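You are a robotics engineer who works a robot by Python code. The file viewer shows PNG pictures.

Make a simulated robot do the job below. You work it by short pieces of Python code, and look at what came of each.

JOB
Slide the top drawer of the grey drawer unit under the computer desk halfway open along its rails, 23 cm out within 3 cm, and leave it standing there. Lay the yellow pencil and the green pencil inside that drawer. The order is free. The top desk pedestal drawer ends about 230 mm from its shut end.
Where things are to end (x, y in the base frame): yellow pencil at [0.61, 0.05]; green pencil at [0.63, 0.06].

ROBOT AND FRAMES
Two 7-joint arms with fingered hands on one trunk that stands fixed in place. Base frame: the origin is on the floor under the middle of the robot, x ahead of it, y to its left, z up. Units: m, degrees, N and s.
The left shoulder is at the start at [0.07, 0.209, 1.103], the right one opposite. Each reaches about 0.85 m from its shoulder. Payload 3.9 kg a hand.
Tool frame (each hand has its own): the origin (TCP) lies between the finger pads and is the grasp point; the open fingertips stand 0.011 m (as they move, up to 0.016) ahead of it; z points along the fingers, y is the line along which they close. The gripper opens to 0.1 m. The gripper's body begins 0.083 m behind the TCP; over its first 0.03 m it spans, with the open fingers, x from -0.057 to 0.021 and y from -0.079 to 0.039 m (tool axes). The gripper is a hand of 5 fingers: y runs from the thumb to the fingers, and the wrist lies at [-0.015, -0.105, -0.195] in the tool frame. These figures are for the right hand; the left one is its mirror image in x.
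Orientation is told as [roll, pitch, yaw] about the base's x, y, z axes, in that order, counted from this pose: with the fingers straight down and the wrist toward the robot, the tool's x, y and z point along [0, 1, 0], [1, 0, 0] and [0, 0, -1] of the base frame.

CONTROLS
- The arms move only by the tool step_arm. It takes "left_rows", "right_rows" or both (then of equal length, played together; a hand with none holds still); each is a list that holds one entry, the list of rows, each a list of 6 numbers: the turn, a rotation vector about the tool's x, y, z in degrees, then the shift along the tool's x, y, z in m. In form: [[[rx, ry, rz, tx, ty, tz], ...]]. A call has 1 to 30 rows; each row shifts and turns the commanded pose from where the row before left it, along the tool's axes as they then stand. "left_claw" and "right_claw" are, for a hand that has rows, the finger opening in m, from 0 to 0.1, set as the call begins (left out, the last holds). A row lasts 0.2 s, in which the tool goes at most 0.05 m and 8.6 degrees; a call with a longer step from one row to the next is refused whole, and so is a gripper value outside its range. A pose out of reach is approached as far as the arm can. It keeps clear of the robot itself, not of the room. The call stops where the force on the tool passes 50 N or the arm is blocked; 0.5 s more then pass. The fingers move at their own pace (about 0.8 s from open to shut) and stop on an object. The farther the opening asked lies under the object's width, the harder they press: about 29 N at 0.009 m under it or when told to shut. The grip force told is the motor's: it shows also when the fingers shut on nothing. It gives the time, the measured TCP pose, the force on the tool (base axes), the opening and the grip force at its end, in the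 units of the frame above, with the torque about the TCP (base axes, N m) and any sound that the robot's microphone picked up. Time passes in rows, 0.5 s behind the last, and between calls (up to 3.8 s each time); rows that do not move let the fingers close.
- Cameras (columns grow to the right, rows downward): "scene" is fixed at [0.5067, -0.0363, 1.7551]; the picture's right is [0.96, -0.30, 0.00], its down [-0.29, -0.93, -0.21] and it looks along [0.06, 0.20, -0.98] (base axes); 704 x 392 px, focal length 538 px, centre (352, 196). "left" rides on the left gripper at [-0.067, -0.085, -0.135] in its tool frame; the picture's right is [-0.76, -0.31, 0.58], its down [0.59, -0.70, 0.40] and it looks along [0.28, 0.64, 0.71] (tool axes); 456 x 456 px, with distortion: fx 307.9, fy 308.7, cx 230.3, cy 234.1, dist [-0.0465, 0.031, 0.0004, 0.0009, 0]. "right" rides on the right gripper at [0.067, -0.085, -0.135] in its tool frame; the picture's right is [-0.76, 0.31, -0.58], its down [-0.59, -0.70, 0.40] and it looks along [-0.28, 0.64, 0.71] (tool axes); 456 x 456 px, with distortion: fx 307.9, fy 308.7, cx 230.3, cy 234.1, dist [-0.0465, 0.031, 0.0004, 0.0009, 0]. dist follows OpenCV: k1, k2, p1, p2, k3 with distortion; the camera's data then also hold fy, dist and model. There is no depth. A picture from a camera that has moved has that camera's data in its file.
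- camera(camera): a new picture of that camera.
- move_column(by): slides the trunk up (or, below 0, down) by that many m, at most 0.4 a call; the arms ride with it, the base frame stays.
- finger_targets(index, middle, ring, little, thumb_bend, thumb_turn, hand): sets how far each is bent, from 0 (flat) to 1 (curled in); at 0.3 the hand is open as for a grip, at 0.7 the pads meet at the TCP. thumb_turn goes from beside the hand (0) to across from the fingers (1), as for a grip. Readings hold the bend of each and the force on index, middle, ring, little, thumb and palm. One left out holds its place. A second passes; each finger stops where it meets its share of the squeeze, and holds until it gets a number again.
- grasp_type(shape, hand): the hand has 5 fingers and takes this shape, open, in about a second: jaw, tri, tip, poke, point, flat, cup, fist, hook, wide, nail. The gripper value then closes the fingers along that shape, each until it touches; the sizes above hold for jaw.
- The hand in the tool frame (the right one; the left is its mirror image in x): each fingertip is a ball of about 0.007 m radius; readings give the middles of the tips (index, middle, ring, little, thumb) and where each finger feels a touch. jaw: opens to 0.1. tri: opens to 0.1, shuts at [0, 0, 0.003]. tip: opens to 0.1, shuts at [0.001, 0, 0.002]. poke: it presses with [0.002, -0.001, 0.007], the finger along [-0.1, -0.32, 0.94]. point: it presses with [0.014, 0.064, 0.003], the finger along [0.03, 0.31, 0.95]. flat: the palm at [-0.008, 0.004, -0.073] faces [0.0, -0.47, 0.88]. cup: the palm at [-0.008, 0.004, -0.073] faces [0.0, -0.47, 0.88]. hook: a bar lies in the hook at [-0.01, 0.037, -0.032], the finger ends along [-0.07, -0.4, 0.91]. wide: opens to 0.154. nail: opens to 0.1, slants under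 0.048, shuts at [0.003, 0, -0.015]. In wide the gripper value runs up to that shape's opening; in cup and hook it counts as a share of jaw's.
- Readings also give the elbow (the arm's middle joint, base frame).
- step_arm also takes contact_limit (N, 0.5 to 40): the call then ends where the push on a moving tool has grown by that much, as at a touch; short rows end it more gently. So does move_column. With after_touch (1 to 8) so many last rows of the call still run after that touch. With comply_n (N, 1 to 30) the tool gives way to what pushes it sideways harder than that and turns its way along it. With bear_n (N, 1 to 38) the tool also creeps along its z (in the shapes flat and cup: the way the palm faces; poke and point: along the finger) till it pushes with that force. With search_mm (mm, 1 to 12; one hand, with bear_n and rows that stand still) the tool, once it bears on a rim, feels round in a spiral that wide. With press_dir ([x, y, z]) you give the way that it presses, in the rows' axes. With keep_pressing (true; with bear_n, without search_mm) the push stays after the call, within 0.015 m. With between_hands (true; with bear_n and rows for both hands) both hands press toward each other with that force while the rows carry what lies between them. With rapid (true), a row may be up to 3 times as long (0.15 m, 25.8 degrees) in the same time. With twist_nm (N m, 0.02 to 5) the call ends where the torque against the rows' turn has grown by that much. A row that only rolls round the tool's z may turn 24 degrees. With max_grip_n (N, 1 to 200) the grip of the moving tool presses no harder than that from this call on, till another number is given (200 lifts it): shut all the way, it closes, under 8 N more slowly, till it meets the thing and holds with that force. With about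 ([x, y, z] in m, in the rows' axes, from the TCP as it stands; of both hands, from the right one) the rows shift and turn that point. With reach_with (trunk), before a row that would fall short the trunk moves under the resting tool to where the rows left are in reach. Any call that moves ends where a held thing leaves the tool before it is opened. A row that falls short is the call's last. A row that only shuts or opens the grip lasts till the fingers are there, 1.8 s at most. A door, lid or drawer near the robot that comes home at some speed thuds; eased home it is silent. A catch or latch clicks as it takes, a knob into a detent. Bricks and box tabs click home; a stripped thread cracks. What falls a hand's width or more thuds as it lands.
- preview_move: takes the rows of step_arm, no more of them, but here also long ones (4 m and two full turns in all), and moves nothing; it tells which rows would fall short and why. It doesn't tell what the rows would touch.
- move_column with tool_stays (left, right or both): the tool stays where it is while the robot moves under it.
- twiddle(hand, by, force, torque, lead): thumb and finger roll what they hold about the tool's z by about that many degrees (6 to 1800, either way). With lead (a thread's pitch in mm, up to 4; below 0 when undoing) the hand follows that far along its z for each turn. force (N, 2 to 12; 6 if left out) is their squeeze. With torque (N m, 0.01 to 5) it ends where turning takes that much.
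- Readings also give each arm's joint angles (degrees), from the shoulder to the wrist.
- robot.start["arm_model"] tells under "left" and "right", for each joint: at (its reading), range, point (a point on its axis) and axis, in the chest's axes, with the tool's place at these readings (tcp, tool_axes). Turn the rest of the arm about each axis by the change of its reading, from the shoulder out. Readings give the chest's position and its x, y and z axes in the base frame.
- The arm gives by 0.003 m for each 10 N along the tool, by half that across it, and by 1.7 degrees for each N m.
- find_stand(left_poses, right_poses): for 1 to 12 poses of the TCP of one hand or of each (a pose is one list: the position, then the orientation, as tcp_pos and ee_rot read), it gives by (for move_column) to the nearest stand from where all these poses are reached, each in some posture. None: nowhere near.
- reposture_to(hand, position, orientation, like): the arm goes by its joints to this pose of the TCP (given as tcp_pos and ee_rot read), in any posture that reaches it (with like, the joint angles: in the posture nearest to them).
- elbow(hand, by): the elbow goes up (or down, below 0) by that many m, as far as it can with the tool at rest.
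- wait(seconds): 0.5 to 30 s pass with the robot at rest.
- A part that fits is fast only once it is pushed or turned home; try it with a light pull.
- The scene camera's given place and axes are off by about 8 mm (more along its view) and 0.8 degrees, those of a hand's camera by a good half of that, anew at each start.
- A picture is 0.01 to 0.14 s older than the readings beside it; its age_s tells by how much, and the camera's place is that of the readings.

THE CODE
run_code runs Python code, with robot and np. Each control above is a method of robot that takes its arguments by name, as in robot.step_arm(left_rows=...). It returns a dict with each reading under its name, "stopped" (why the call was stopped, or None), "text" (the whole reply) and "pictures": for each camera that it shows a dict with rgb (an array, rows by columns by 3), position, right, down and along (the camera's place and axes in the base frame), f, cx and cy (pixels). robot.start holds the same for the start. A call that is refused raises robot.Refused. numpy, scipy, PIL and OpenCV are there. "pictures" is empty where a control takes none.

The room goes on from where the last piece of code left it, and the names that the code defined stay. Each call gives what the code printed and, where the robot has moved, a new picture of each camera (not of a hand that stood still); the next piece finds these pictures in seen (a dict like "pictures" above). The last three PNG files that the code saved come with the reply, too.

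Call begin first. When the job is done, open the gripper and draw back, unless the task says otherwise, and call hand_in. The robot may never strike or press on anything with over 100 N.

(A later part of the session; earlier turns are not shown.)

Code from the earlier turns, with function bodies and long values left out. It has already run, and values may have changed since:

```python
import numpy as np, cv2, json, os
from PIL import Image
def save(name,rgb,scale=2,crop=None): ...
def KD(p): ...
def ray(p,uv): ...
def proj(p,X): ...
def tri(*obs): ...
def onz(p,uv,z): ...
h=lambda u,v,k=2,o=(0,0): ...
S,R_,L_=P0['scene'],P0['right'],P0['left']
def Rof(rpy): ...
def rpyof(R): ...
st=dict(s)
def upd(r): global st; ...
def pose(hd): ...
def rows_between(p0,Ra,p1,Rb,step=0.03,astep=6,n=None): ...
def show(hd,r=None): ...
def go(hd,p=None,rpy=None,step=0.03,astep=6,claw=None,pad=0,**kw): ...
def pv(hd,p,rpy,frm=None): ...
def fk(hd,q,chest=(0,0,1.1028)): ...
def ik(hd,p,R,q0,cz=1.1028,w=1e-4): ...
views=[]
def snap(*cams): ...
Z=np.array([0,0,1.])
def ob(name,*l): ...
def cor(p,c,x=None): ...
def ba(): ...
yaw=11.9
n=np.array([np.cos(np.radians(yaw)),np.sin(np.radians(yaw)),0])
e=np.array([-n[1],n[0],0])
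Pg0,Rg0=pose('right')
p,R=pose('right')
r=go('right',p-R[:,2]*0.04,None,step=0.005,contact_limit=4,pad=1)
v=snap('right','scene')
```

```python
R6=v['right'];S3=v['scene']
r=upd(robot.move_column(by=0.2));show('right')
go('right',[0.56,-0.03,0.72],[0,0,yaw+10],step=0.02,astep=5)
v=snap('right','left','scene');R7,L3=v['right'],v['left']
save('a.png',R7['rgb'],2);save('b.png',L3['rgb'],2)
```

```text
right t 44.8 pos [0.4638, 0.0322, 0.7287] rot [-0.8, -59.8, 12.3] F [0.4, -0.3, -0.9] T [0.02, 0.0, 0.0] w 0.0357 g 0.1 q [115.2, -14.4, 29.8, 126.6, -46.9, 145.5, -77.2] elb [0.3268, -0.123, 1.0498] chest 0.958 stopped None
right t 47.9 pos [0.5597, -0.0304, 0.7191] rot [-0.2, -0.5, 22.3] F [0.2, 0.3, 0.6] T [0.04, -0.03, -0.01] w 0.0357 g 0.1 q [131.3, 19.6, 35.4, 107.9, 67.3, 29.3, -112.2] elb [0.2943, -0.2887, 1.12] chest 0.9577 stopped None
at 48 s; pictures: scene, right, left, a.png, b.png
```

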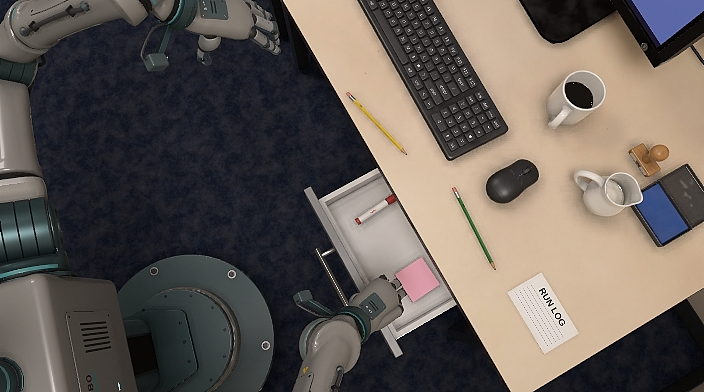

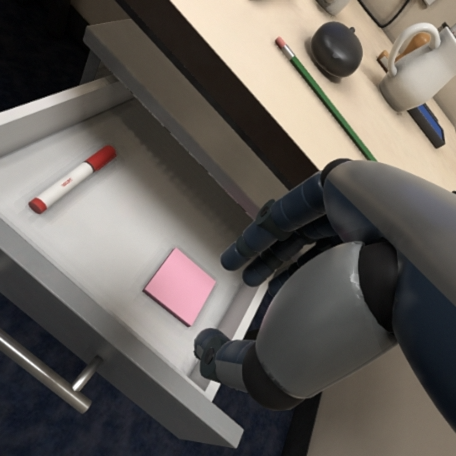

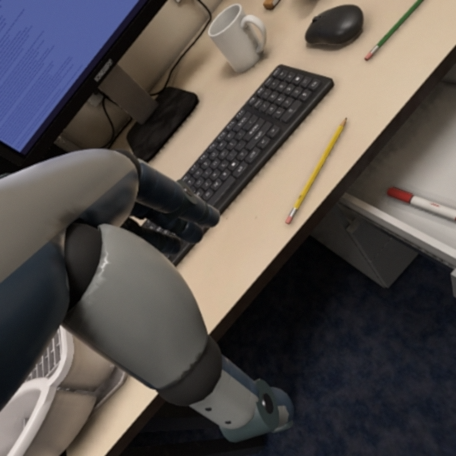

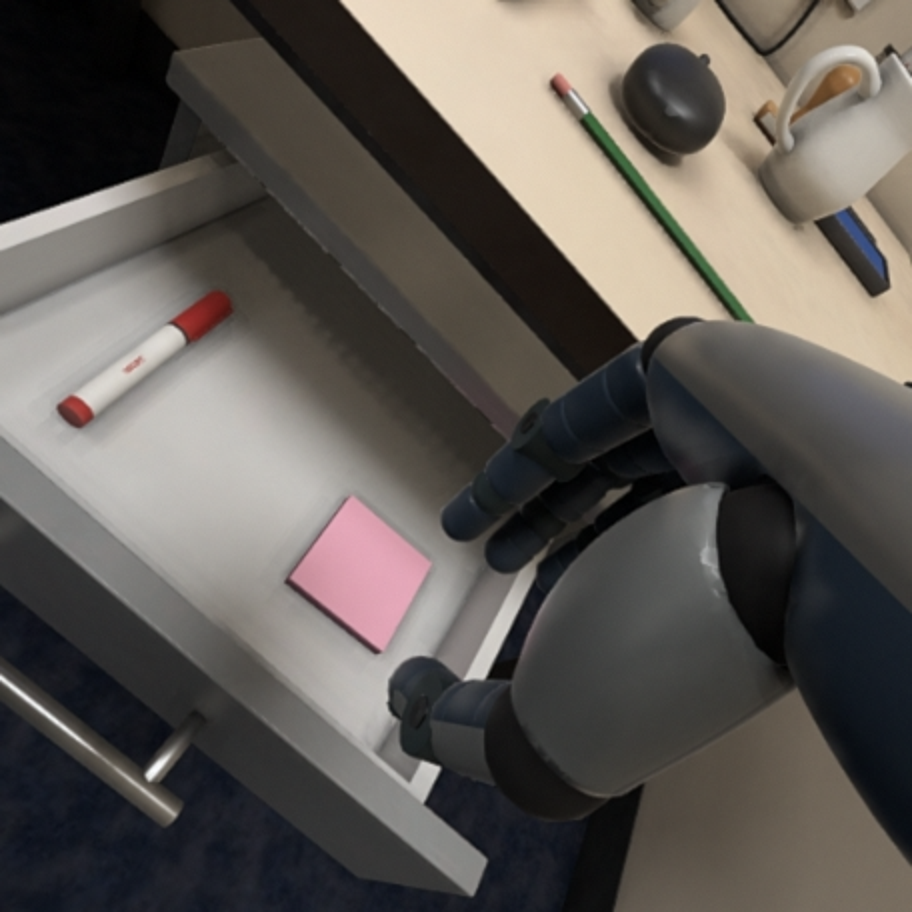

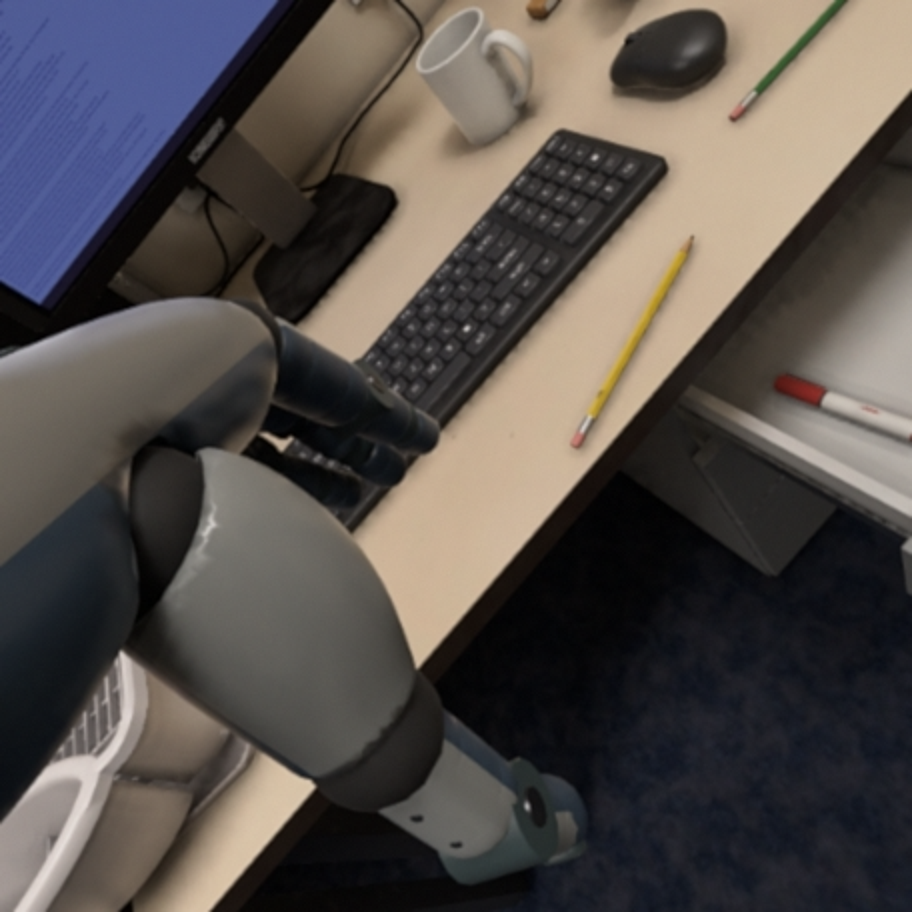

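```python
hs=lambda u,v:h(u,v,3,(250,130))
L2b=views[-3]['left']
ob('p1',('s',S3,hs(435,433)),('r',R7,h(289,578)))
ob('p2',('s',S3,hs(514,381)),('r',R7,h(351,496)))
ob('p3',('s',S3,hs(569,462)),('r',R7,h(432,563)))
ob('p4',('s',S3,hs(490,517)),('r',R7,h(381,649)))
ob('mk0',('s',S3,hs(319,275)),('r',R7,h(70,414)))
ob('mk1',('l',L3,h(776,383)),('r',R7,h(227,299)),('l',L2b,h(724,247)))
ob('oR',('s',S3,hs(304,553)),('r',R7,h(173,816)))
ob('oL',('s',S3,hs(200,355)),('r',R6,(105,237.5)))
ob('gE',('r',R7,h(556,77)),('l',L3,h(733,119)))
ob('yT',('l',L3,h(693,236)));ob('yE',('l',L3,h(575,445)))
ob('fR',('r',R7,h(473,896)),('r',R6,(398,362)))
PT=ba()
ne=lambda X:np.array([np.dot(X,n),np.dot(X,e),X[2]])
for k,x in PT.items(): print(k,x,ne(x))
print('targets',ne([.61,.05,0]),ne([.63,.06,0]))
Sc=cor(S3,'s')
print('front top corners',[ne(onz(Sc,hs(*uv),0.572)) for uv in [(162,180),(181,170)]])
print('box rim',[ne(onz(Sc,hs(*uv),0.55)) for uv in [(226,218),(388,128),(441,602),(614,512)]])
print('desk edge',[ne(onz(Sc,h(*uv),0.74)) for uv in [(566,0),(767,345),(1022,784)]],[ne(onz(cor(R7,'r'),h(*uv),0.74)) for uv in [(340,0),(638,338)]])
def draw(p,c,segs,k=3,crop=None,name='a.png'):
    im=cv2.resize(p['rgb'],None,fx=k,fy=k,interpolation=cv2.INTER_CUBIC).copy()
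    for a,b,col in segs:
        uv=(proj(cor(p,c),np.linspace(a,b,8))+.5)*k-.5
        cv2.polylines(im,[uv.round().astype(np.int32)],False,col,1,cv2.LINE_AA)
    if crop: im=im[crop[1]*k:crop[3]*k,crop[0]*k:crop[2]*k]
    Image.fromarray(im).save(name)
zf=0.475
segs=[(np.array([.61,.05,zf])-e*.088,np.array([.61,.05,zf])+e*.088,(255,200,0)),(np.array([.63,.06,zf])-e*.088,np.array([.63,.06,zf])+e*.088,(0,160,0))]
draw(S3,'s',segs,4,(280,150,480,360));draw(R7,'r',segs,2,None,'b.png')
```

```text
s [-0.8399  0.2523 -0.9146] [ 0.0054 -0.0035 -0.0019]
r [-0.4178 -0.139  -0.1644] [-0.0005 -0.0045  0.0076]
l [ 0.4605  0.2739 -0.3427] [0.0006 0.0005 0.0034]
rms 0.6939457188674769 [('fTL', 'l', [-0.5, -2.1]), ('fTL', 'l', [0.8, -1.8]), ('fTL', 'r', [-4.6, -2.9])]
bL [0.7195 0.291  0.0337] [0.764  0.1364 0.0337]
bR [ 0.8067 -0.1172  0.0416] [ 0.7652 -0.2811  0.0416]
c1 [ 0.8038 -0.0968  0.7425] [ 0.7666 -0.2605  0.7425]
c2 [ 0.8782 -0.0811  0.7415] [ 0.8426 -0.2605  0.7415]
c3 [ 0.833  -0.2203  0.7398] [ 0.7697 -0.3874  0.7398]
fR [ 0.5773 -0.167   0.5766] [ 0.5305 -0.2825  0.5766]
fTL [0.7193 0.2847 0.5767] [0.7626 0.1302 0.5767]
gE [0.7704 0.12   0.7446] [ 0.7785 -0.0415  0.7446]
gT [ 0.7955 -0.0516  0.744 ] [ 0.7678 -0.2145  0.744 ]
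h1L [0.7044 0.1573 0.5179] [0.7217 0.0087 0.5179]
h1R [ 0.7386 -0.0067  0.5193] [ 0.7213 -0.1589  0.5193]
h2L [0.7055 0.1568 0.369 ] [0.7227 0.0079 0.369 ]
h2R [ 0.7397 -0.0054  0.3724] [ 0.7227 -0.1578  0.3724]
h3L [0.7057 0.1586 0.1591] [0.7233 0.0096 0.1591]
h3R [ 0.7416 -0.0048  0.1603] [ 0.7246 -0.1576  0.1603]
mk0 [0.5859 0.1431 0.5024] [0.6029 0.0192 0.5024]
mk1 [0.7196 0.1841 0.4971] [0.7421 0.0317 0.4971]
oL [0.4792 0.1068 0.5191] [0.4909 0.0056 0.5191]
oR [ 0.514  -0.0569  0.5106] [ 0.4912 -0.1617  0.5106]
p1 [0.6365 0.0004 0.4966] [ 0.6229 -0.1309  0.4966]
p2 [0.7073 0.021  0.499 ] [ 0.6964 -0.1253  0.499 ]
p3 [ 0.7282 -0.0504  0.5014] [ 0.7021 -0.1995  0.5014]
p4 [ 0.6584 -0.0711  0.4967] [ 0.6296 -0.2053  0.4967]
postL [0.7371 0.1455 0.5207] [ 0.7512 -0.0097  0.5207]
yE [0.628  0.3649 0.746 ] [0.6898 0.2275 0.746 ]
yT [0.7044 0.2076 0.7447] [0.7321 0.0579 0.7447]
targets [ 0.6072 -0.0769  0.    ] [ 0.6288 -0.0712  0.    ]
front top corners [array([0.5267, 0.1304, 0.572 ]), array([0.5428, 0.1305, 0.572 ])]
box rim [array([0.5566, 0.0862, 0.55  ]), array([0.6993, 0.0897, 0.55  ]), array([ 0.5621, -0.239 ,  0.55  ]), array([ 0.7055, -0.2433,  0.55  ])]
desk edge [array([0.6689, 0.4714, 0.74  ]), array([0.6744, 0.0498, 0.74  ]), array([ 0.68  , -0.4146,  0.74  ])] [array([0.6742, 0.0158, 0.74  ]), array([ 0.6764, -0.1453,  0.74  ])]
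at 48 s; pictures: a.png, b.png
```

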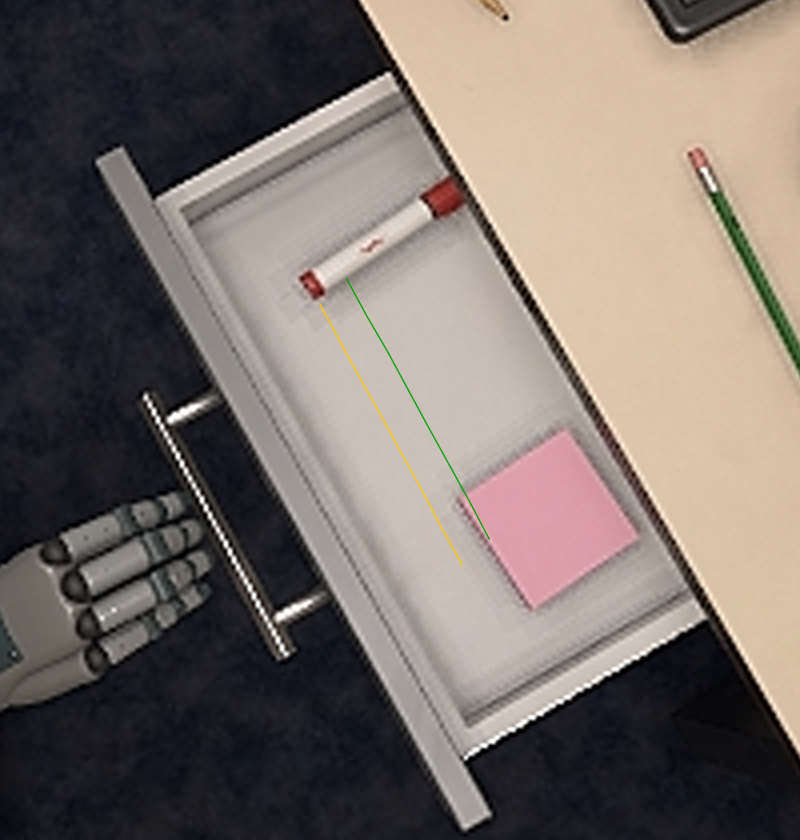

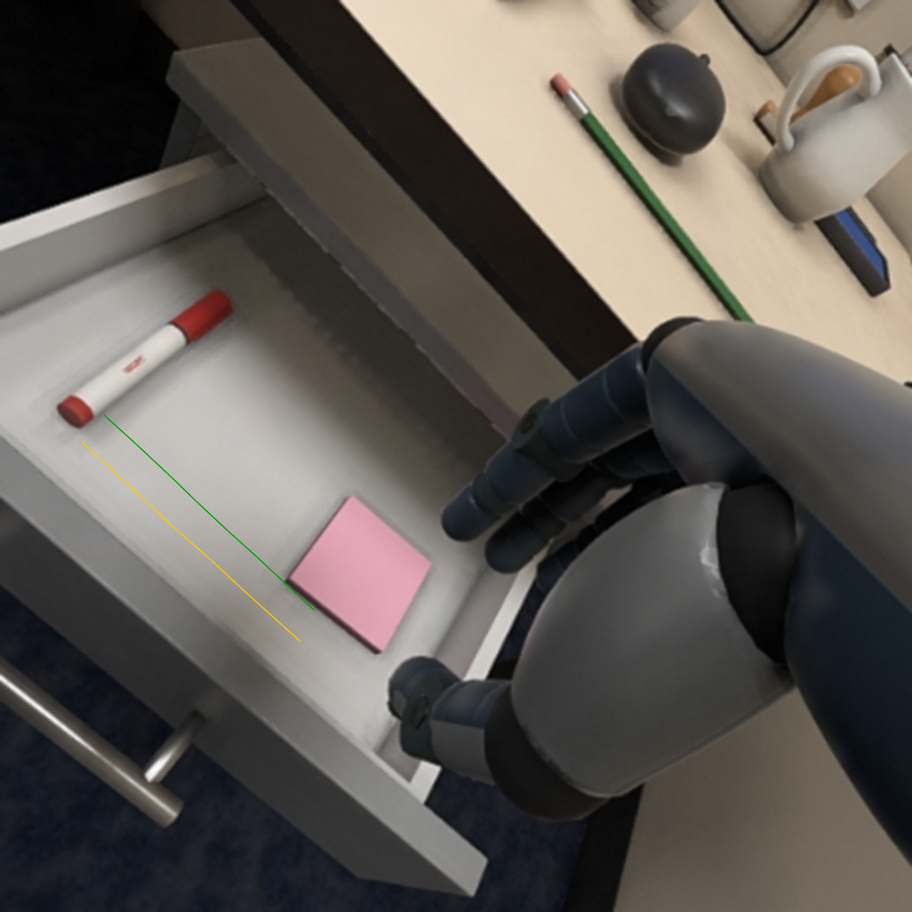

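```python
go('right',[0.52,-0.05,0.86],[0,0,25],step=0.025)
r=upd(robot.grasp_type(shape='nail',hand='left'));print(r['left_fingertips'],r['left_gripper_width'],r['left_bend'])
yc=(PT['yE']+PT['yT'])/2;d=PT['yE']-PT['yT'];yy=np.degrees(np.arctan2(-d[0],d[1]));print(yc,yy,np.linalg.norm(d))
pv('left',yc+Z*0.10,[0,0,yy])
r=go('left',yc+Z*0.12,[0,0,yy],step=0.025,claw=0.018,pad=3)
print(r['left_fingertips'],r['left_bend'])
v=snap('left','right','scene')
save('a.png',v['left']['rgb'],2)
```

```text
right t 49.5 pos [0.5202, -0.0507, 0.8619] rot [0.4, 0.2, 24.7] F [0.6, -0.7, -0.1] T [0.05, 0.04, 0.0] w 0.0357 g 0.0 q [149.5, 32.6, 41.4, 114.8, 94.9, 43.6, -147.2] elb [0.2174, -0.3493, 1.1615] chest 0.9577 stopped None
[[-0.0004, 0.0548, 0.0001], [0.0086, -0.0108, -0.0303], [0.0242, -0.0149, -0.0362], [0.0352, -0.0147, -0.0421], [-0.0006, -0.0575, 0.0038]] 0.0996 [0.3, 0.9, 0.91, 0.91, 0.29, 0.98]
[0.6662 0.2862 0.7453] 25.907206314463963 0.17486644599300147
every row is in reach
left fingertips at the last pose, as now bent (base frame): [[0.716, 0.309, 0.845], [0.653, 0.289, 0.875], [0.642, 0.301, 0.881], [0.639, 0.311, 0.887], [0.614, 0.26, 0.842]]
left t 53.4 pos [0.6655, 0.2847, 0.8656] rot [0.0, 0.0, 25.7] F [-0.3, 0.0, -0.1] T [0.02, -0.01, 0.03] w 0.0179 g 0.1 q [126.7, 44.6, 54.0, 83.0, -74.6, -77.8, 85.4] elb [0.2599, 0.396, 1.0749] chest 0.9566 stopped None
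[[-0.0041, 0.0157, -0.0146], [0.0089, -0.0111, -0.0331], [0.0236, -0.0173, -0.0416], [0.0332, -0.0163, -0.0491], [-0.0031, -0.0173, -0.0149]] [0.73, 0.91, 0.94, 0.96, 0.48, 1.0]
at 53 s; pictures: scene, right, left, a.png
```

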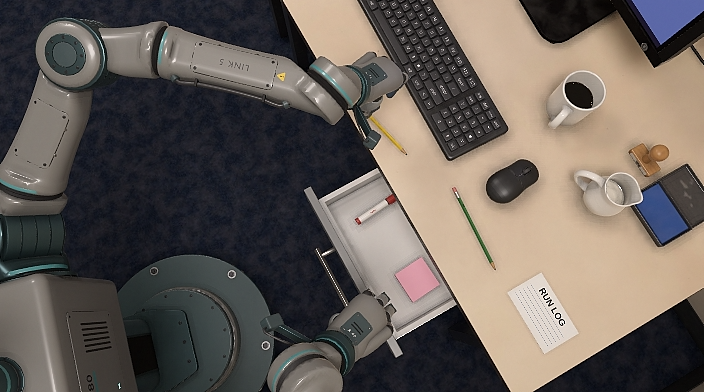

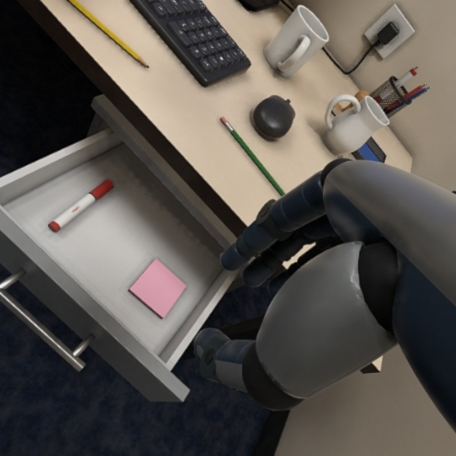

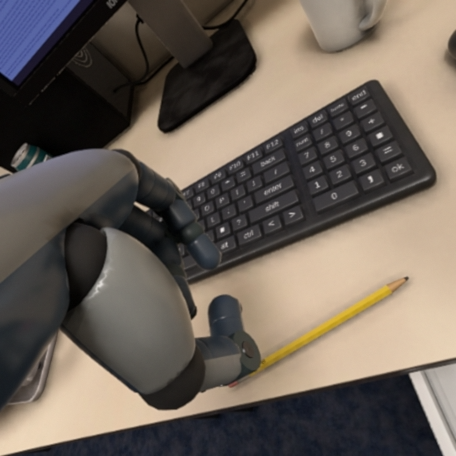

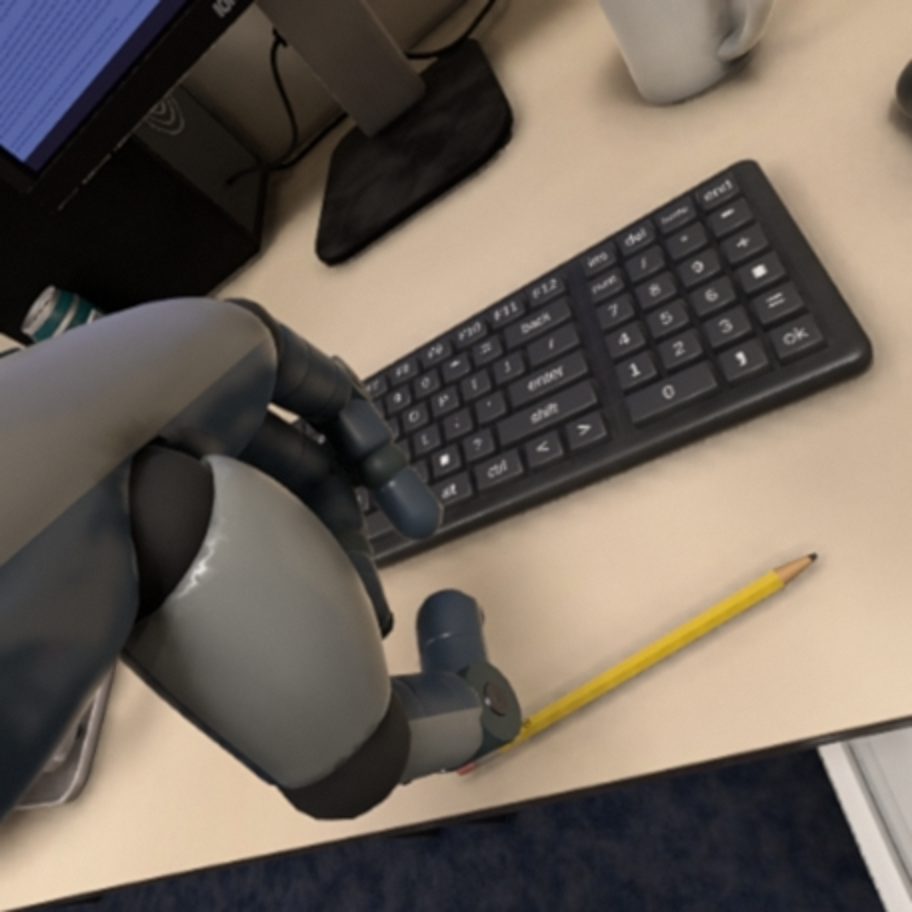

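```python
L4,R8=v['left'],v['right']
ob('yT',('l',L4,h(817,555)),('r',R8,(149,67)));ob('yE',('l',L4,h(461,769)))
ob('gE',('r',R8,(222,118.5)))
ob('p1',('r',R8,(129.5,288.5)));ob('p2',('r',R8,(157,258)));ob('p3',('r',R8,(186.5,286.5)));ob('p4',('r',R8,(163,317)))
PT=ba()
for k in ['yE','yT','gE','gT','p1','p2','p3','p4','mk0','mk1','oL','oR','h1L']: print(k,PT[k],ne(PT[k]))
r=pv('right',[0.60,0.02,0.85],[0,-15,75])
```

```text
s [-0.7987  0.2488 -1.0431] [ 0.0061 -0.0032 -0.0004]
r [-0.2891 -0.2072 -0.1845] [-0.0005 -0.0048  0.0085]
l [ 0.4191  0.2118 -0.3858] [0.0008 0.0001 0.004 ]
rms 0.6937548091164578 [('fTL', 'l', [-0.6, -2.0]), ('fTL', 'l', [0.9, -1.9]), ('fTL', 'r', [-4.5, -2.8])]
yE [0.6282 0.365  0.7459] [0.69   0.2276 0.7459]
yT [0.7051 0.208  0.7443] [0.7329 0.0582 0.7443]
gE [0.7707 0.1206 0.7447] [ 0.779  -0.0409  0.7447]
gT [ 0.7964 -0.0505  0.7439] [ 0.7689 -0.2136  0.7439]
p1 [0.6383 0.0012 0.4948] [ 0.6248 -0.1305  0.4948]
p2 [0.709  0.0218 0.4983] [ 0.6983 -0.1249  0.4983]
p3 [ 0.7298 -0.0501  0.4997] [ 0.7038 -0.1995  0.4997]
p4 [ 0.6601 -0.0704  0.4948] [ 0.6314 -0.205   0.4948]
mk0 [0.5865 0.144  0.5023] [0.6036 0.02   0.5023]
mk1 [0.7196 0.1849 0.4978] [0.7422 0.0326 0.4978]
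oL [0.4803 0.1073 0.5196] [0.4921 0.006  0.5196]
oR [ 0.5154 -0.0564  0.5074] [ 0.4927 -0.1615  0.5074]
h1L [0.7047 0.1578 0.5186] [0.7221 0.0091 0.5186]
right hand would fall short: row 3, 4, 5, 6, 7 (row 3: joint 7 at its end (1 is at the shoulder); short by 0.007 m and 3.0 degrees; another posture of the arm reaches the last pose; with reach_with the robot looks for a place from which the rows are in reach)
right fingertips at the last pose, as now bent (base frame): [[0.6, 0.046, 0.853], [0.617, 0.041, 0.853], [0.633, 0.037, 0.857], [0.646, 0.031, 0.869], [0.593, -0.003, 0.841]]
at 53 s; pictures: scene
```

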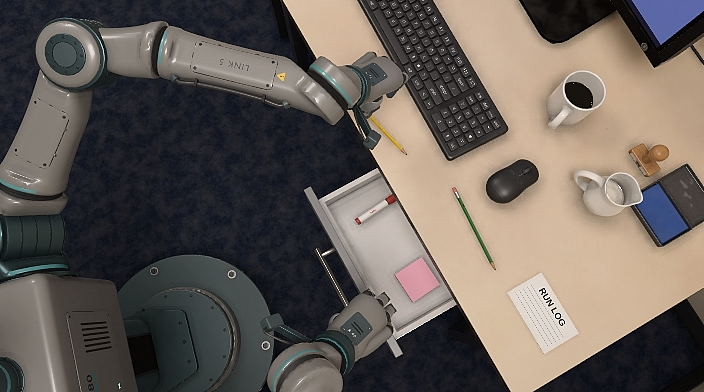

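```python
for P,rp in [([0.60,0.0,0.86],[0,-15,70]),([0.55,-0.12,0.95],[0,0,30]),([0.783,0.034,0.735],[0,0,8]),([0.633,0.056,0.49],[0,15,-8])]:
    for q0 in [[130,30,35,100,-90,-50,60],[130,30,35,100,-60,-80,80],[130,10,10,100,0,0,0]]:
        q,err=ik('right',np.array(P),Rof(rp),np.array(q0,float),0.957,w=1e-3)
        print(P,rp,q.round(0),round(err,3),fk('right',q,(0,0,.957))[2][3].round(2))
```

```text
[0.6, 0.0, 0.86] [0, -15, 70] [100.  40.  86.  86. -42. -54. -19.] 0.007 [ 0.31 -0.37  1.  ]
[0.6, 0.0, 0.86] [0, -15, 70] [100.  40.  87.  86. -43. -55. -18.] 0.007 [ 0.31 -0.37  1.  ]
[0.6, 0.0, 0.86] [0, -15, 70] [127.  30.  48.  86.   0. -41. -49.] 0.004 [ 0.29 -0.33  1.1 ]
[0.55, -0.12, 0.95] [0, 0, 30] [142.  48.  57. 103. -49. -67.  37.] 0.003 [ 0.21 -0.41  1.11]
[0.55, -0.12, 0.95] [0, 0, 30] [138.  50.  62. 102. -51. -70.  39.] 0.002 [ 0.22 -0.41  1.1 ]
[0.55, -0.12, 0.95] [0, 0, 30] [168.  18.  16. 102.   0. -42.  -6.] 0.002 [ 0.15 -0.29  1.22]
[0.783, 0.034, 0.735] [0, 0, 8] [ 91. -13.  62.  14. -62. -54.  38.] 0.147 [ 0.35 -0.12  0.95]
[0.783, 0.034, 0.735] [0, 0, 8] [ 92. -14.  51.  14. -51. -53.  37.] 0.147 [ 0.35 -0.12  0.95]
[0.783, 0.034, 0.735] [0, 0, 8] [ 95. -19.   5.  14.  -1. -49.  30.] 0.146 [ 0.34 -0.11  0.95]
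[0.633, 0.056, 0.49] [0, 15, -8] [ 74. -14.  48.  27. -70. -54.  75.] 0.02 [ 0.33 -0.12  0.86]
[0.633, 0.056, 0.49] [0, 15, -8] [ 76. -15.  41.  27. -62. -52.  73.] 0.019 [ 0.33 -0.11  0.87]
[0.633, 0.056, 0.49] [0, 15, -8] [  74.  -12.   54.   30.   74.   55. -132.] 0.037 [ 0.33 -0.13  0.86]
at 53 s; pictures: none, as the robot has not moved
```

```python
Sc=cor(S,'s')
print('mouse',[ne(onz(Sc,h(*uv),0.755)) for uv in [(972,376),(980,398),(1005,407),(985,350),(1030,398),(1076,345)]])
print('kbd',[ne(onz(Sc,h(*uv),0.75)) for uv in [(897,320),(716,0)]])
gc=(PT['gE']+PT['gT'])/2;dg=PT['gE']-PT['gT'];dg/=np.linalg.norm(dg);gy=np.degrees(np.arctan2(-dg[0],dg[1]));print(gc,gy)
for hd,off in [('left',0),('left',0.015),('right',0),('right',-0.02)]:
  for pit in [0,-4,-8]:
    P=gc+dg*off-Z*0.012
    q,err=ik(hd,P,Rof([0,pit,gy]),np.array([100,10,40,50,-50,-60,50.]),0.94,w=1e-3)
    print(hd,off,pit,q.round(0),round(err,3),robot.find_stand(**{hd+'_poses':[list(P)+[0,pit,gy],list(P+Z*0.05)+[0,pit,gy]]})['text'])
for P in [[0.607,0.048,0.485],[0.633,0.056,0.485]]:
    print(ik('left',np.array(P),Rof([0,15,-8]),np.array([100,10,40,50,-50,-60,50.]),0.93,w=1e-3))
```

```text
mouse [array([ 0.8303, -0.0714,  0.755 ]), array([ 0.826 , -0.0933,  0.755 ]), array([ 0.8425, -0.112 ,  0.755 ]), array([ 0.8545, -0.0554,  0.755 ]), array([ 0.868 , -0.1157,  0.755 ]), array([ 0.9343, -0.0923,  0.755 ])]
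kbd [array([0.7964, 0.0108, 0.75  ]), array([0.8032, 0.3931, 0.75  ])]
[0.7836 0.0351 0.7443] 8.548955319130812
left 0 0 [ 95. -11.  43.  15. -48. -61.  54.] 0.033 by: None
left 0 -4 [101.  -7.  39.  29. -54. -53.  63.] 0.002 by: None
left 0 -8 [105.  -6.  34.  39. -61. -47.  71.] 0.002 by: None
left 0.015 0 [ 98.  -7.  43.  22. -49. -59.  56.] 0.008 by: None
left 0.015 -4 [103.  -4.  38.  35. -56. -51.  64.] 0.001 by: None
left 0.015 -8 [107.  -3.  34.  43. -62. -45.  72.] 0.003 by: None
right 0 0 [ 93. -14.  48.  12. -46. -54.  35.] 0.147 by: None
right 0 -4 [ 93. -14.  47.  14. -48. -51.  36.] 0.056 by: None
right 0 -8 [ 98. -10.  44.  26. -55. -43.  44.] 0.005 by: None
right -0.02 0 [ 93. -13.  49.  12. -45. -54.  33.] 0.123 by: None
right -0.02 -4 [ 94. -12.  47.  15. -48. -50.  34.] 0.032 by: None
right -0.02 -8 [ 99.  -7.  44.  30. -56. -42.  43.] 0.003 by: None
(array([ 95.2357,   4.5815,  32.7579,  65.7584, -70.1188, -32.1223,  63.4526]), np.float64(0.004824386436096844))
(array([ 91.0264,   4.8757,  36.072 ,  56.7594, -63.7513, -35.2819,  53.7111]), np.float64(0.0027114605477339994))
at 53 s; pictures: scene
```

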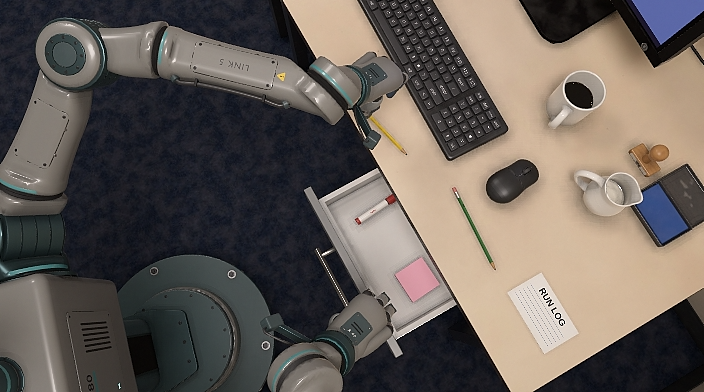

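```python
Pobs=np.array([0.58,-0.03,0.88]);Robs=[0,-15,70]
q1,_=ik('right',Pobs,Rof(Robs),np.array([127,30,48,86,0,-41,-49.]),0.957,w=1e-3)
q0=np.array(st['right_joint angles'])
path=np.array([fk('right',q0+(q1-q0)*t,(0,0,.957))[0] for t in np.linspace(0,1,9)]);print(path)
if path[:,2].min()>0.82 and path[:,1].max()<0.1:
    r=upd(robot.reposture_to(hand='right',position=Pobs.tolist(),orientation=Robs,like=q1.tolist()));show('right')
v=snap('right');save('a.png',v['right']['rgb'],2)
```

```text
[[ 0.5199 -0.05    0.8625]
 [ 0.5692 -0.0343  0.8913]
 [ 0.6015 -0.0162  0.9214]
 [ 0.6169  0.0019  0.9458]
 [ 0.6184  0.0164  0.959 ]
 [ 0.6107  0.0237  0.9577]
 [ 0.5988  0.0201  0.9419]
 [ 0.5875  0.0028  0.9142]
 [ 0.58   -0.03    0.88  ]]
right t 56.0 pos [0.58, -0.0313, 0.8797] rot [0.0, -15.0, 69.8] F [-0.4, 0.8, 0.6] T [0.01, 0.01, -0.03] w 0.0357 g 0.0 q [133.0, 35.8, 45.2, 91.5, -0.2, -43.2, -47.9] elb [0.2671, -0.3597, 1.1092] chest 0.9564 stopped None
at 56 s; pictures: scene, right, a.png
```

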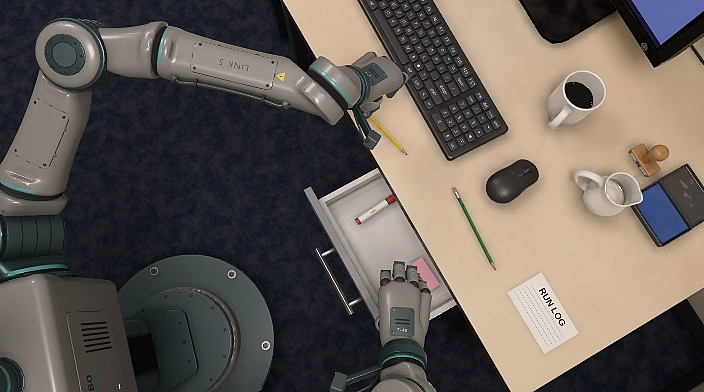

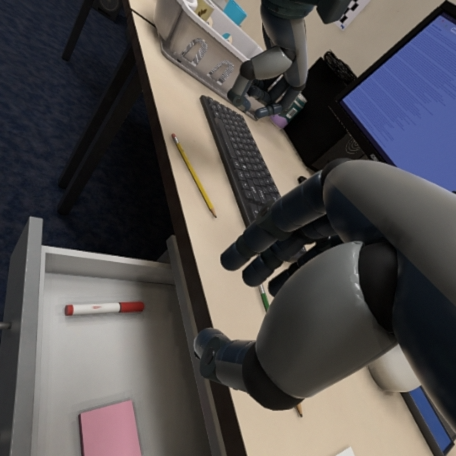

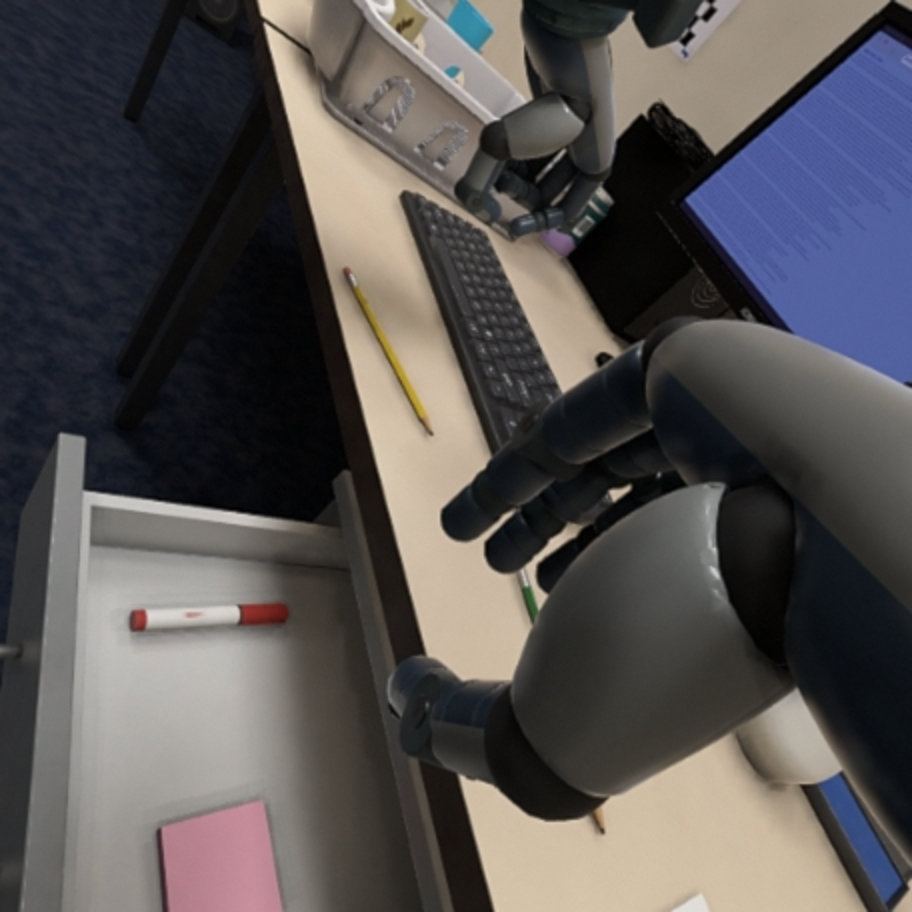

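```python
R9=v['right']
ob('yT',('r',R9,h(433,435)));ob('yE',('r',R9,h(346,268)));ob('gT',('r',R9,h(604,835)))
ob('mk0',('r',R9,h(132,619)));ob('mk1',('r',R9,h(288,613)));ob('p1',('r',R9,h(162,829)));ob('p2',('r',R9,h(262,801)))
PT=ba()
yc=(PT['yE']+PT['yT'])/2;dy=PT['yE']-PT['yT'];dy/=np.linalg.norm(dy);yy=np.degrees(np.arctan2(-dy[0],dy[1]));print(yc,yy)
def mid(hd):
    t=np.array(st[hd+'_fingertips']);return (t[0]+t[4])/2
def tips(hd):
    p,R=pose(hd);return p+np.array(st[hd+'_fingertips'])@R.T
Ry=Rof([0,0,yy]);gp=yc+dy*0.003
go('right',[0.63,0.05,0.82],[0,-25,85],step=0.02)
r=go('left',gp+Z*0.025-Ry@mid('left'),Ry,step=0.01,contact_limit=4,pad=2)
print(tips('left'))
v=snap('left','right')
save('a.png',v['left']['rgb'],2);save('b.png',v['right']['rgb'],2)
```

```text
s [-0.8901  0.2157 -1.0187] [ 0.0055 -0.0031 -0.0017]
r [-0.3443 -0.1865 -0.2787] [ 0.0002 -0.0034  0.0069]
l [ 0.4814  0.279  -0.3223] [0.0013 0.0009 0.0021]
rms 0.6951121804554218 [('fTL', 'l', [-0.5, -2.0]), ('fTL', 'r', [-4.5, -3.0])]
[0.6653 0.2854 0.7453] 25.95657880114525
right t 57.6 pos [0.6284, 0.052, 0.8205] rot [0.2, -25.1, 85.2] F [0.5, 0.0, 0.3] T [0.03, -0.03, -0.03] w 0.0357 g 0.1 q [104.5, 22.3, 63.0, 62.6, 11.2, -58.1, -66.3] elb [0.3413, -0.2936, 1.014] chest 0.9564 stopped None
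left t 62.5 pos [0.6649, 0.2927, 0.7551] rot [0.0, 0.0, 26.2] F [-1.4, 0.5, -0.2] T [0.01, -0.03, 0.01] w 0.0179 g 0.1 q [117.7, 46.1, 49.8, 86.6, -88.2, -66.3, 91.3] elb [0.2705, 0.4012, 1.0366] chest 0.9569 stopped None
[[0.6808 0.296  0.7697]
 [0.6511 0.2959 0.7863]
 [0.639  0.3062 0.7967]
 [0.6356 0.3153 0.8042]
 [0.6507 0.2823 0.77  ]]
at 63 s; pictures: scene, right, left, a.png, b.png
```

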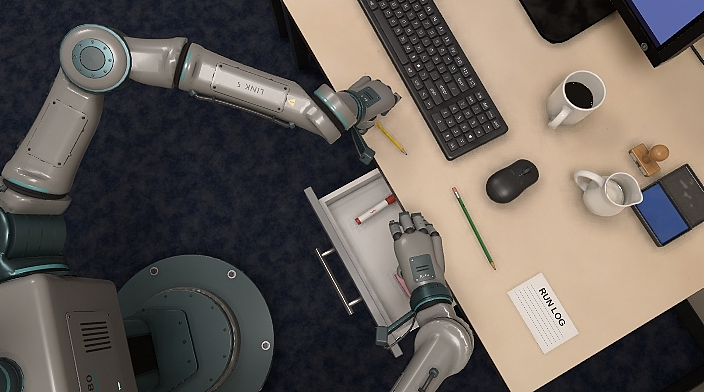

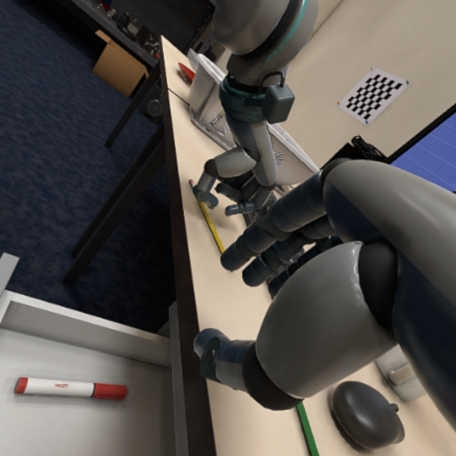

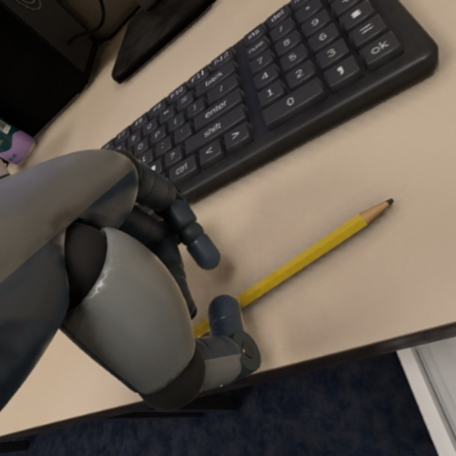

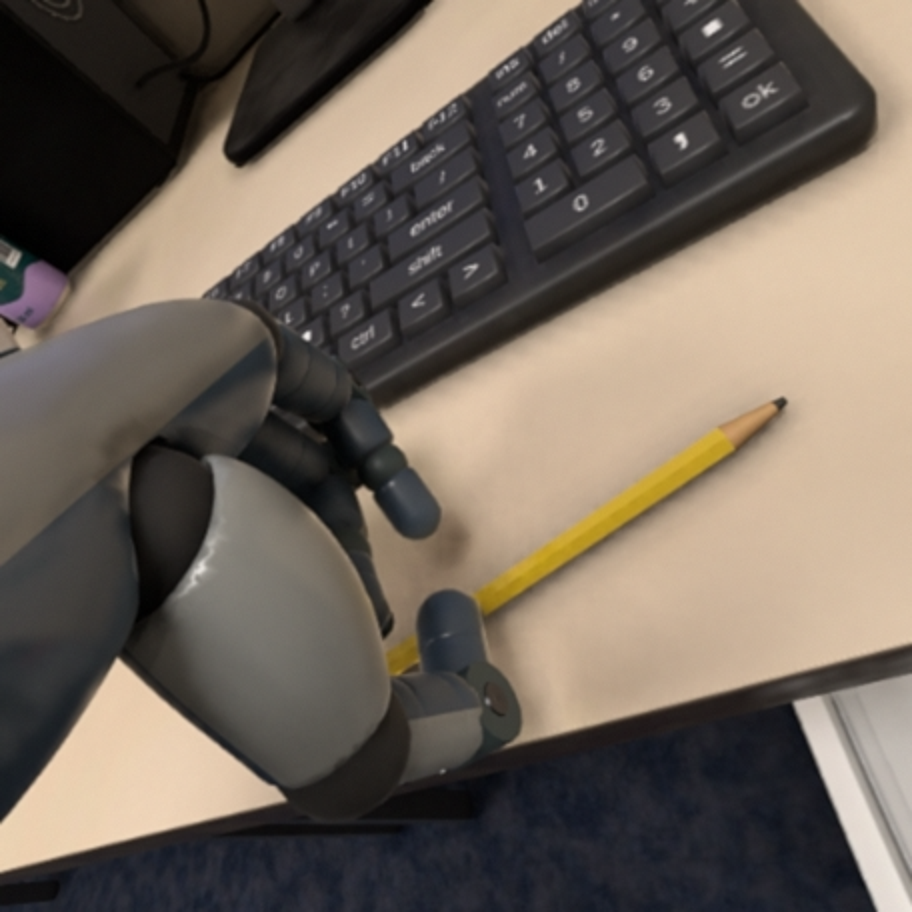

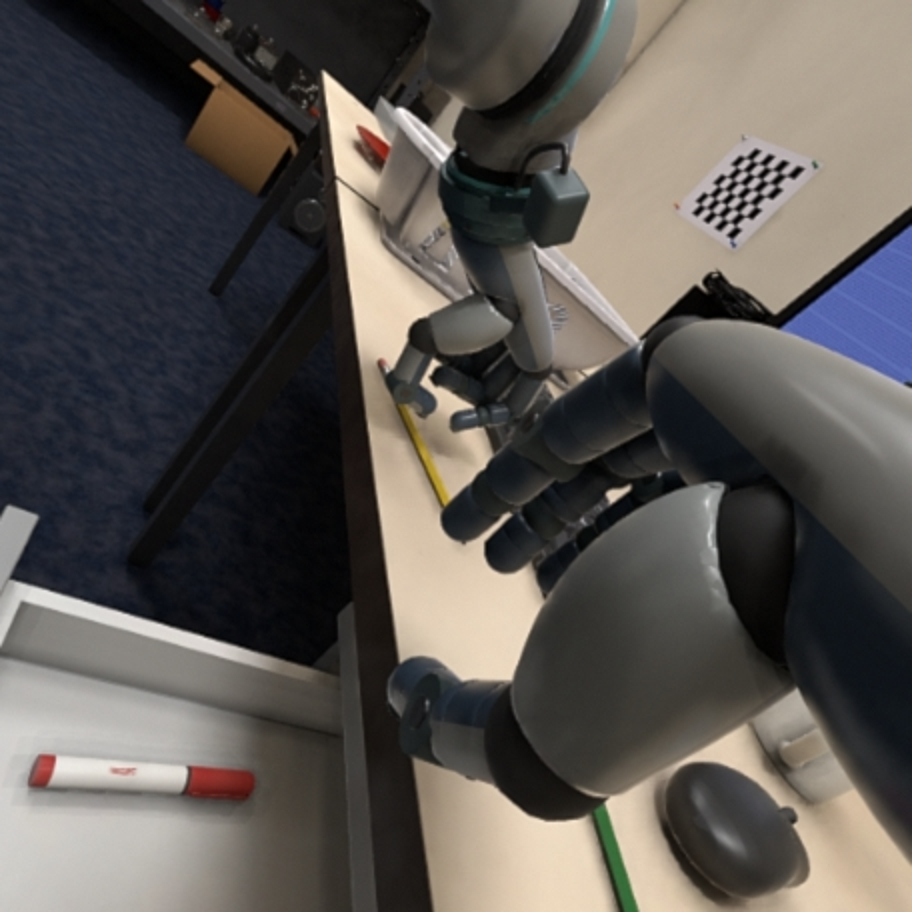

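```python
L5,R10=v['left'],v['right']
ob('yT',('l',L5,h(786,402)));ob('yE',('r',R10,h(381,360)))
PT=ba()
T=tips('left')
print('tips pred left cam',(proj(cor(L5,'l'),T[[0,4]])+.5)*2,'raw',(proj(L5,T[[0,4]])+.5)*2)
print('tips pred right cam',(proj(cor(R10,'r'),T[[0,4]])+.5)*2)
p,R=pose('left')
for k in ['yE','yT']: print(PT[k],R.T@(PT[k]-p))
for z in [0.743,0.745,0.747]:
    print(z,[R.T@(onz(cor(L5,'l'),h(*uv),z)-p) for uv in [(490,598),(726,440)]])
print(mid('left'))
```

```text
s [-0.8959  0.2018 -1.0142] [ 0.0058 -0.0031 -0.0018]
r [-0.3521 -0.1865 -0.2696] [ 0.0003 -0.0033  0.0069]
l [ 0.4344  0.3067 -0.3173] [0.0011 0.0005 0.002 ]
rms 0.6906293201815283 [('fTL', 'l', [-0.5, -2.1]), ('fTL', 'r', [-4.5, -3.0])]
tips pred left cam [[421.349  518.9989]
 [454.4068 626.5048]] raw [[429.4979 515.8608]
 [463.3014 621.6713]]
tips pred right cam [[459.2044 422.1838]
 [423.7329 404.3201]]
[0.627  0.364  0.7461] [ 0.0807 -0.0025  0.009 ]
[0.7037 0.2066 0.7446] [-0.0944 -0.0032  0.0105]
0.743 [array([-0.0025, -0.0007,  0.0121]), array([-0.0784, -0.0016,  0.0121])]
0.745 [array([-0.0034, -0.0018,  0.0101]), array([-0.0783, -0.0028,  0.0101])]
0.747 [array([-0.0043, -0.003 ,  0.0081]), array([-0.0781, -0.004 ,  0.0081])]
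[-0.0036 -0.0008 -0.0147]
at 63 s; pictures: none, as the robot has not moved
```

```python
p,R=pose('left')
r=go('left',p-R[:,1]*0.001-Z*0.014,Ry,step=0.004,contact_limit=3,pad=1)
if not r['stopped']:
    r=upd(robot.step_arm(left_rows=[[[0,0,0,0,0,0.001]]*14],contact_limit=2.5));show('left',r)
print(tips('left')[[0,4]],r['left_finger forces'],r.get('left_touch'))
v=snap('left','right')
save('a.png',v['left']['rgb'],3,(130,150,430,420));save('b.png',v['right']['rgb'],5,(160,130,300,270))
```

```text
left t 63.8 pos [0.6631, 0.2921, 0.7403] rot [0.0, 0.0, 25.7] F [-0.2, 0.5, 0.0] T [-0.04, 0.01, -0.01] w 0.0179 g 0.0 q [116.7, 46.1, 49.0, 86.9, -89.9, -64.4, 91.8] elb [0.2728, 0.4017, 1.0325] chest 0.9569 stopped None
left t 66.4 pos [0.6647, 0.2916, 0.7334] rot [0.0, -0.1, 25.7] F [0.3, -0.7, 1.5] T [0.02, -0.05, 0.0] w 0.0179 g 0.0 q [116.2, 45.8, 48.5, 86.8, -90.7, -63.5, 92.3] elb [0.2737, 0.4004, 1.0357] chest 0.9569 stopped stopped in row 10 (left hand): the force on the tool changed by as much as was asked; the commanded pose now lies on the row's line, as far along as the tool got
[[0.6805 0.2968 0.747 ]
 [0.6504 0.2813 0.7483]] [1.5, 0.1, 0.1, 0.0, 0.0, 0.0] [[-0.0056, 0.0152, -0.0056], None, None, None, None]
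at 66 s; pictures: scene, left, a.png, b.png
```

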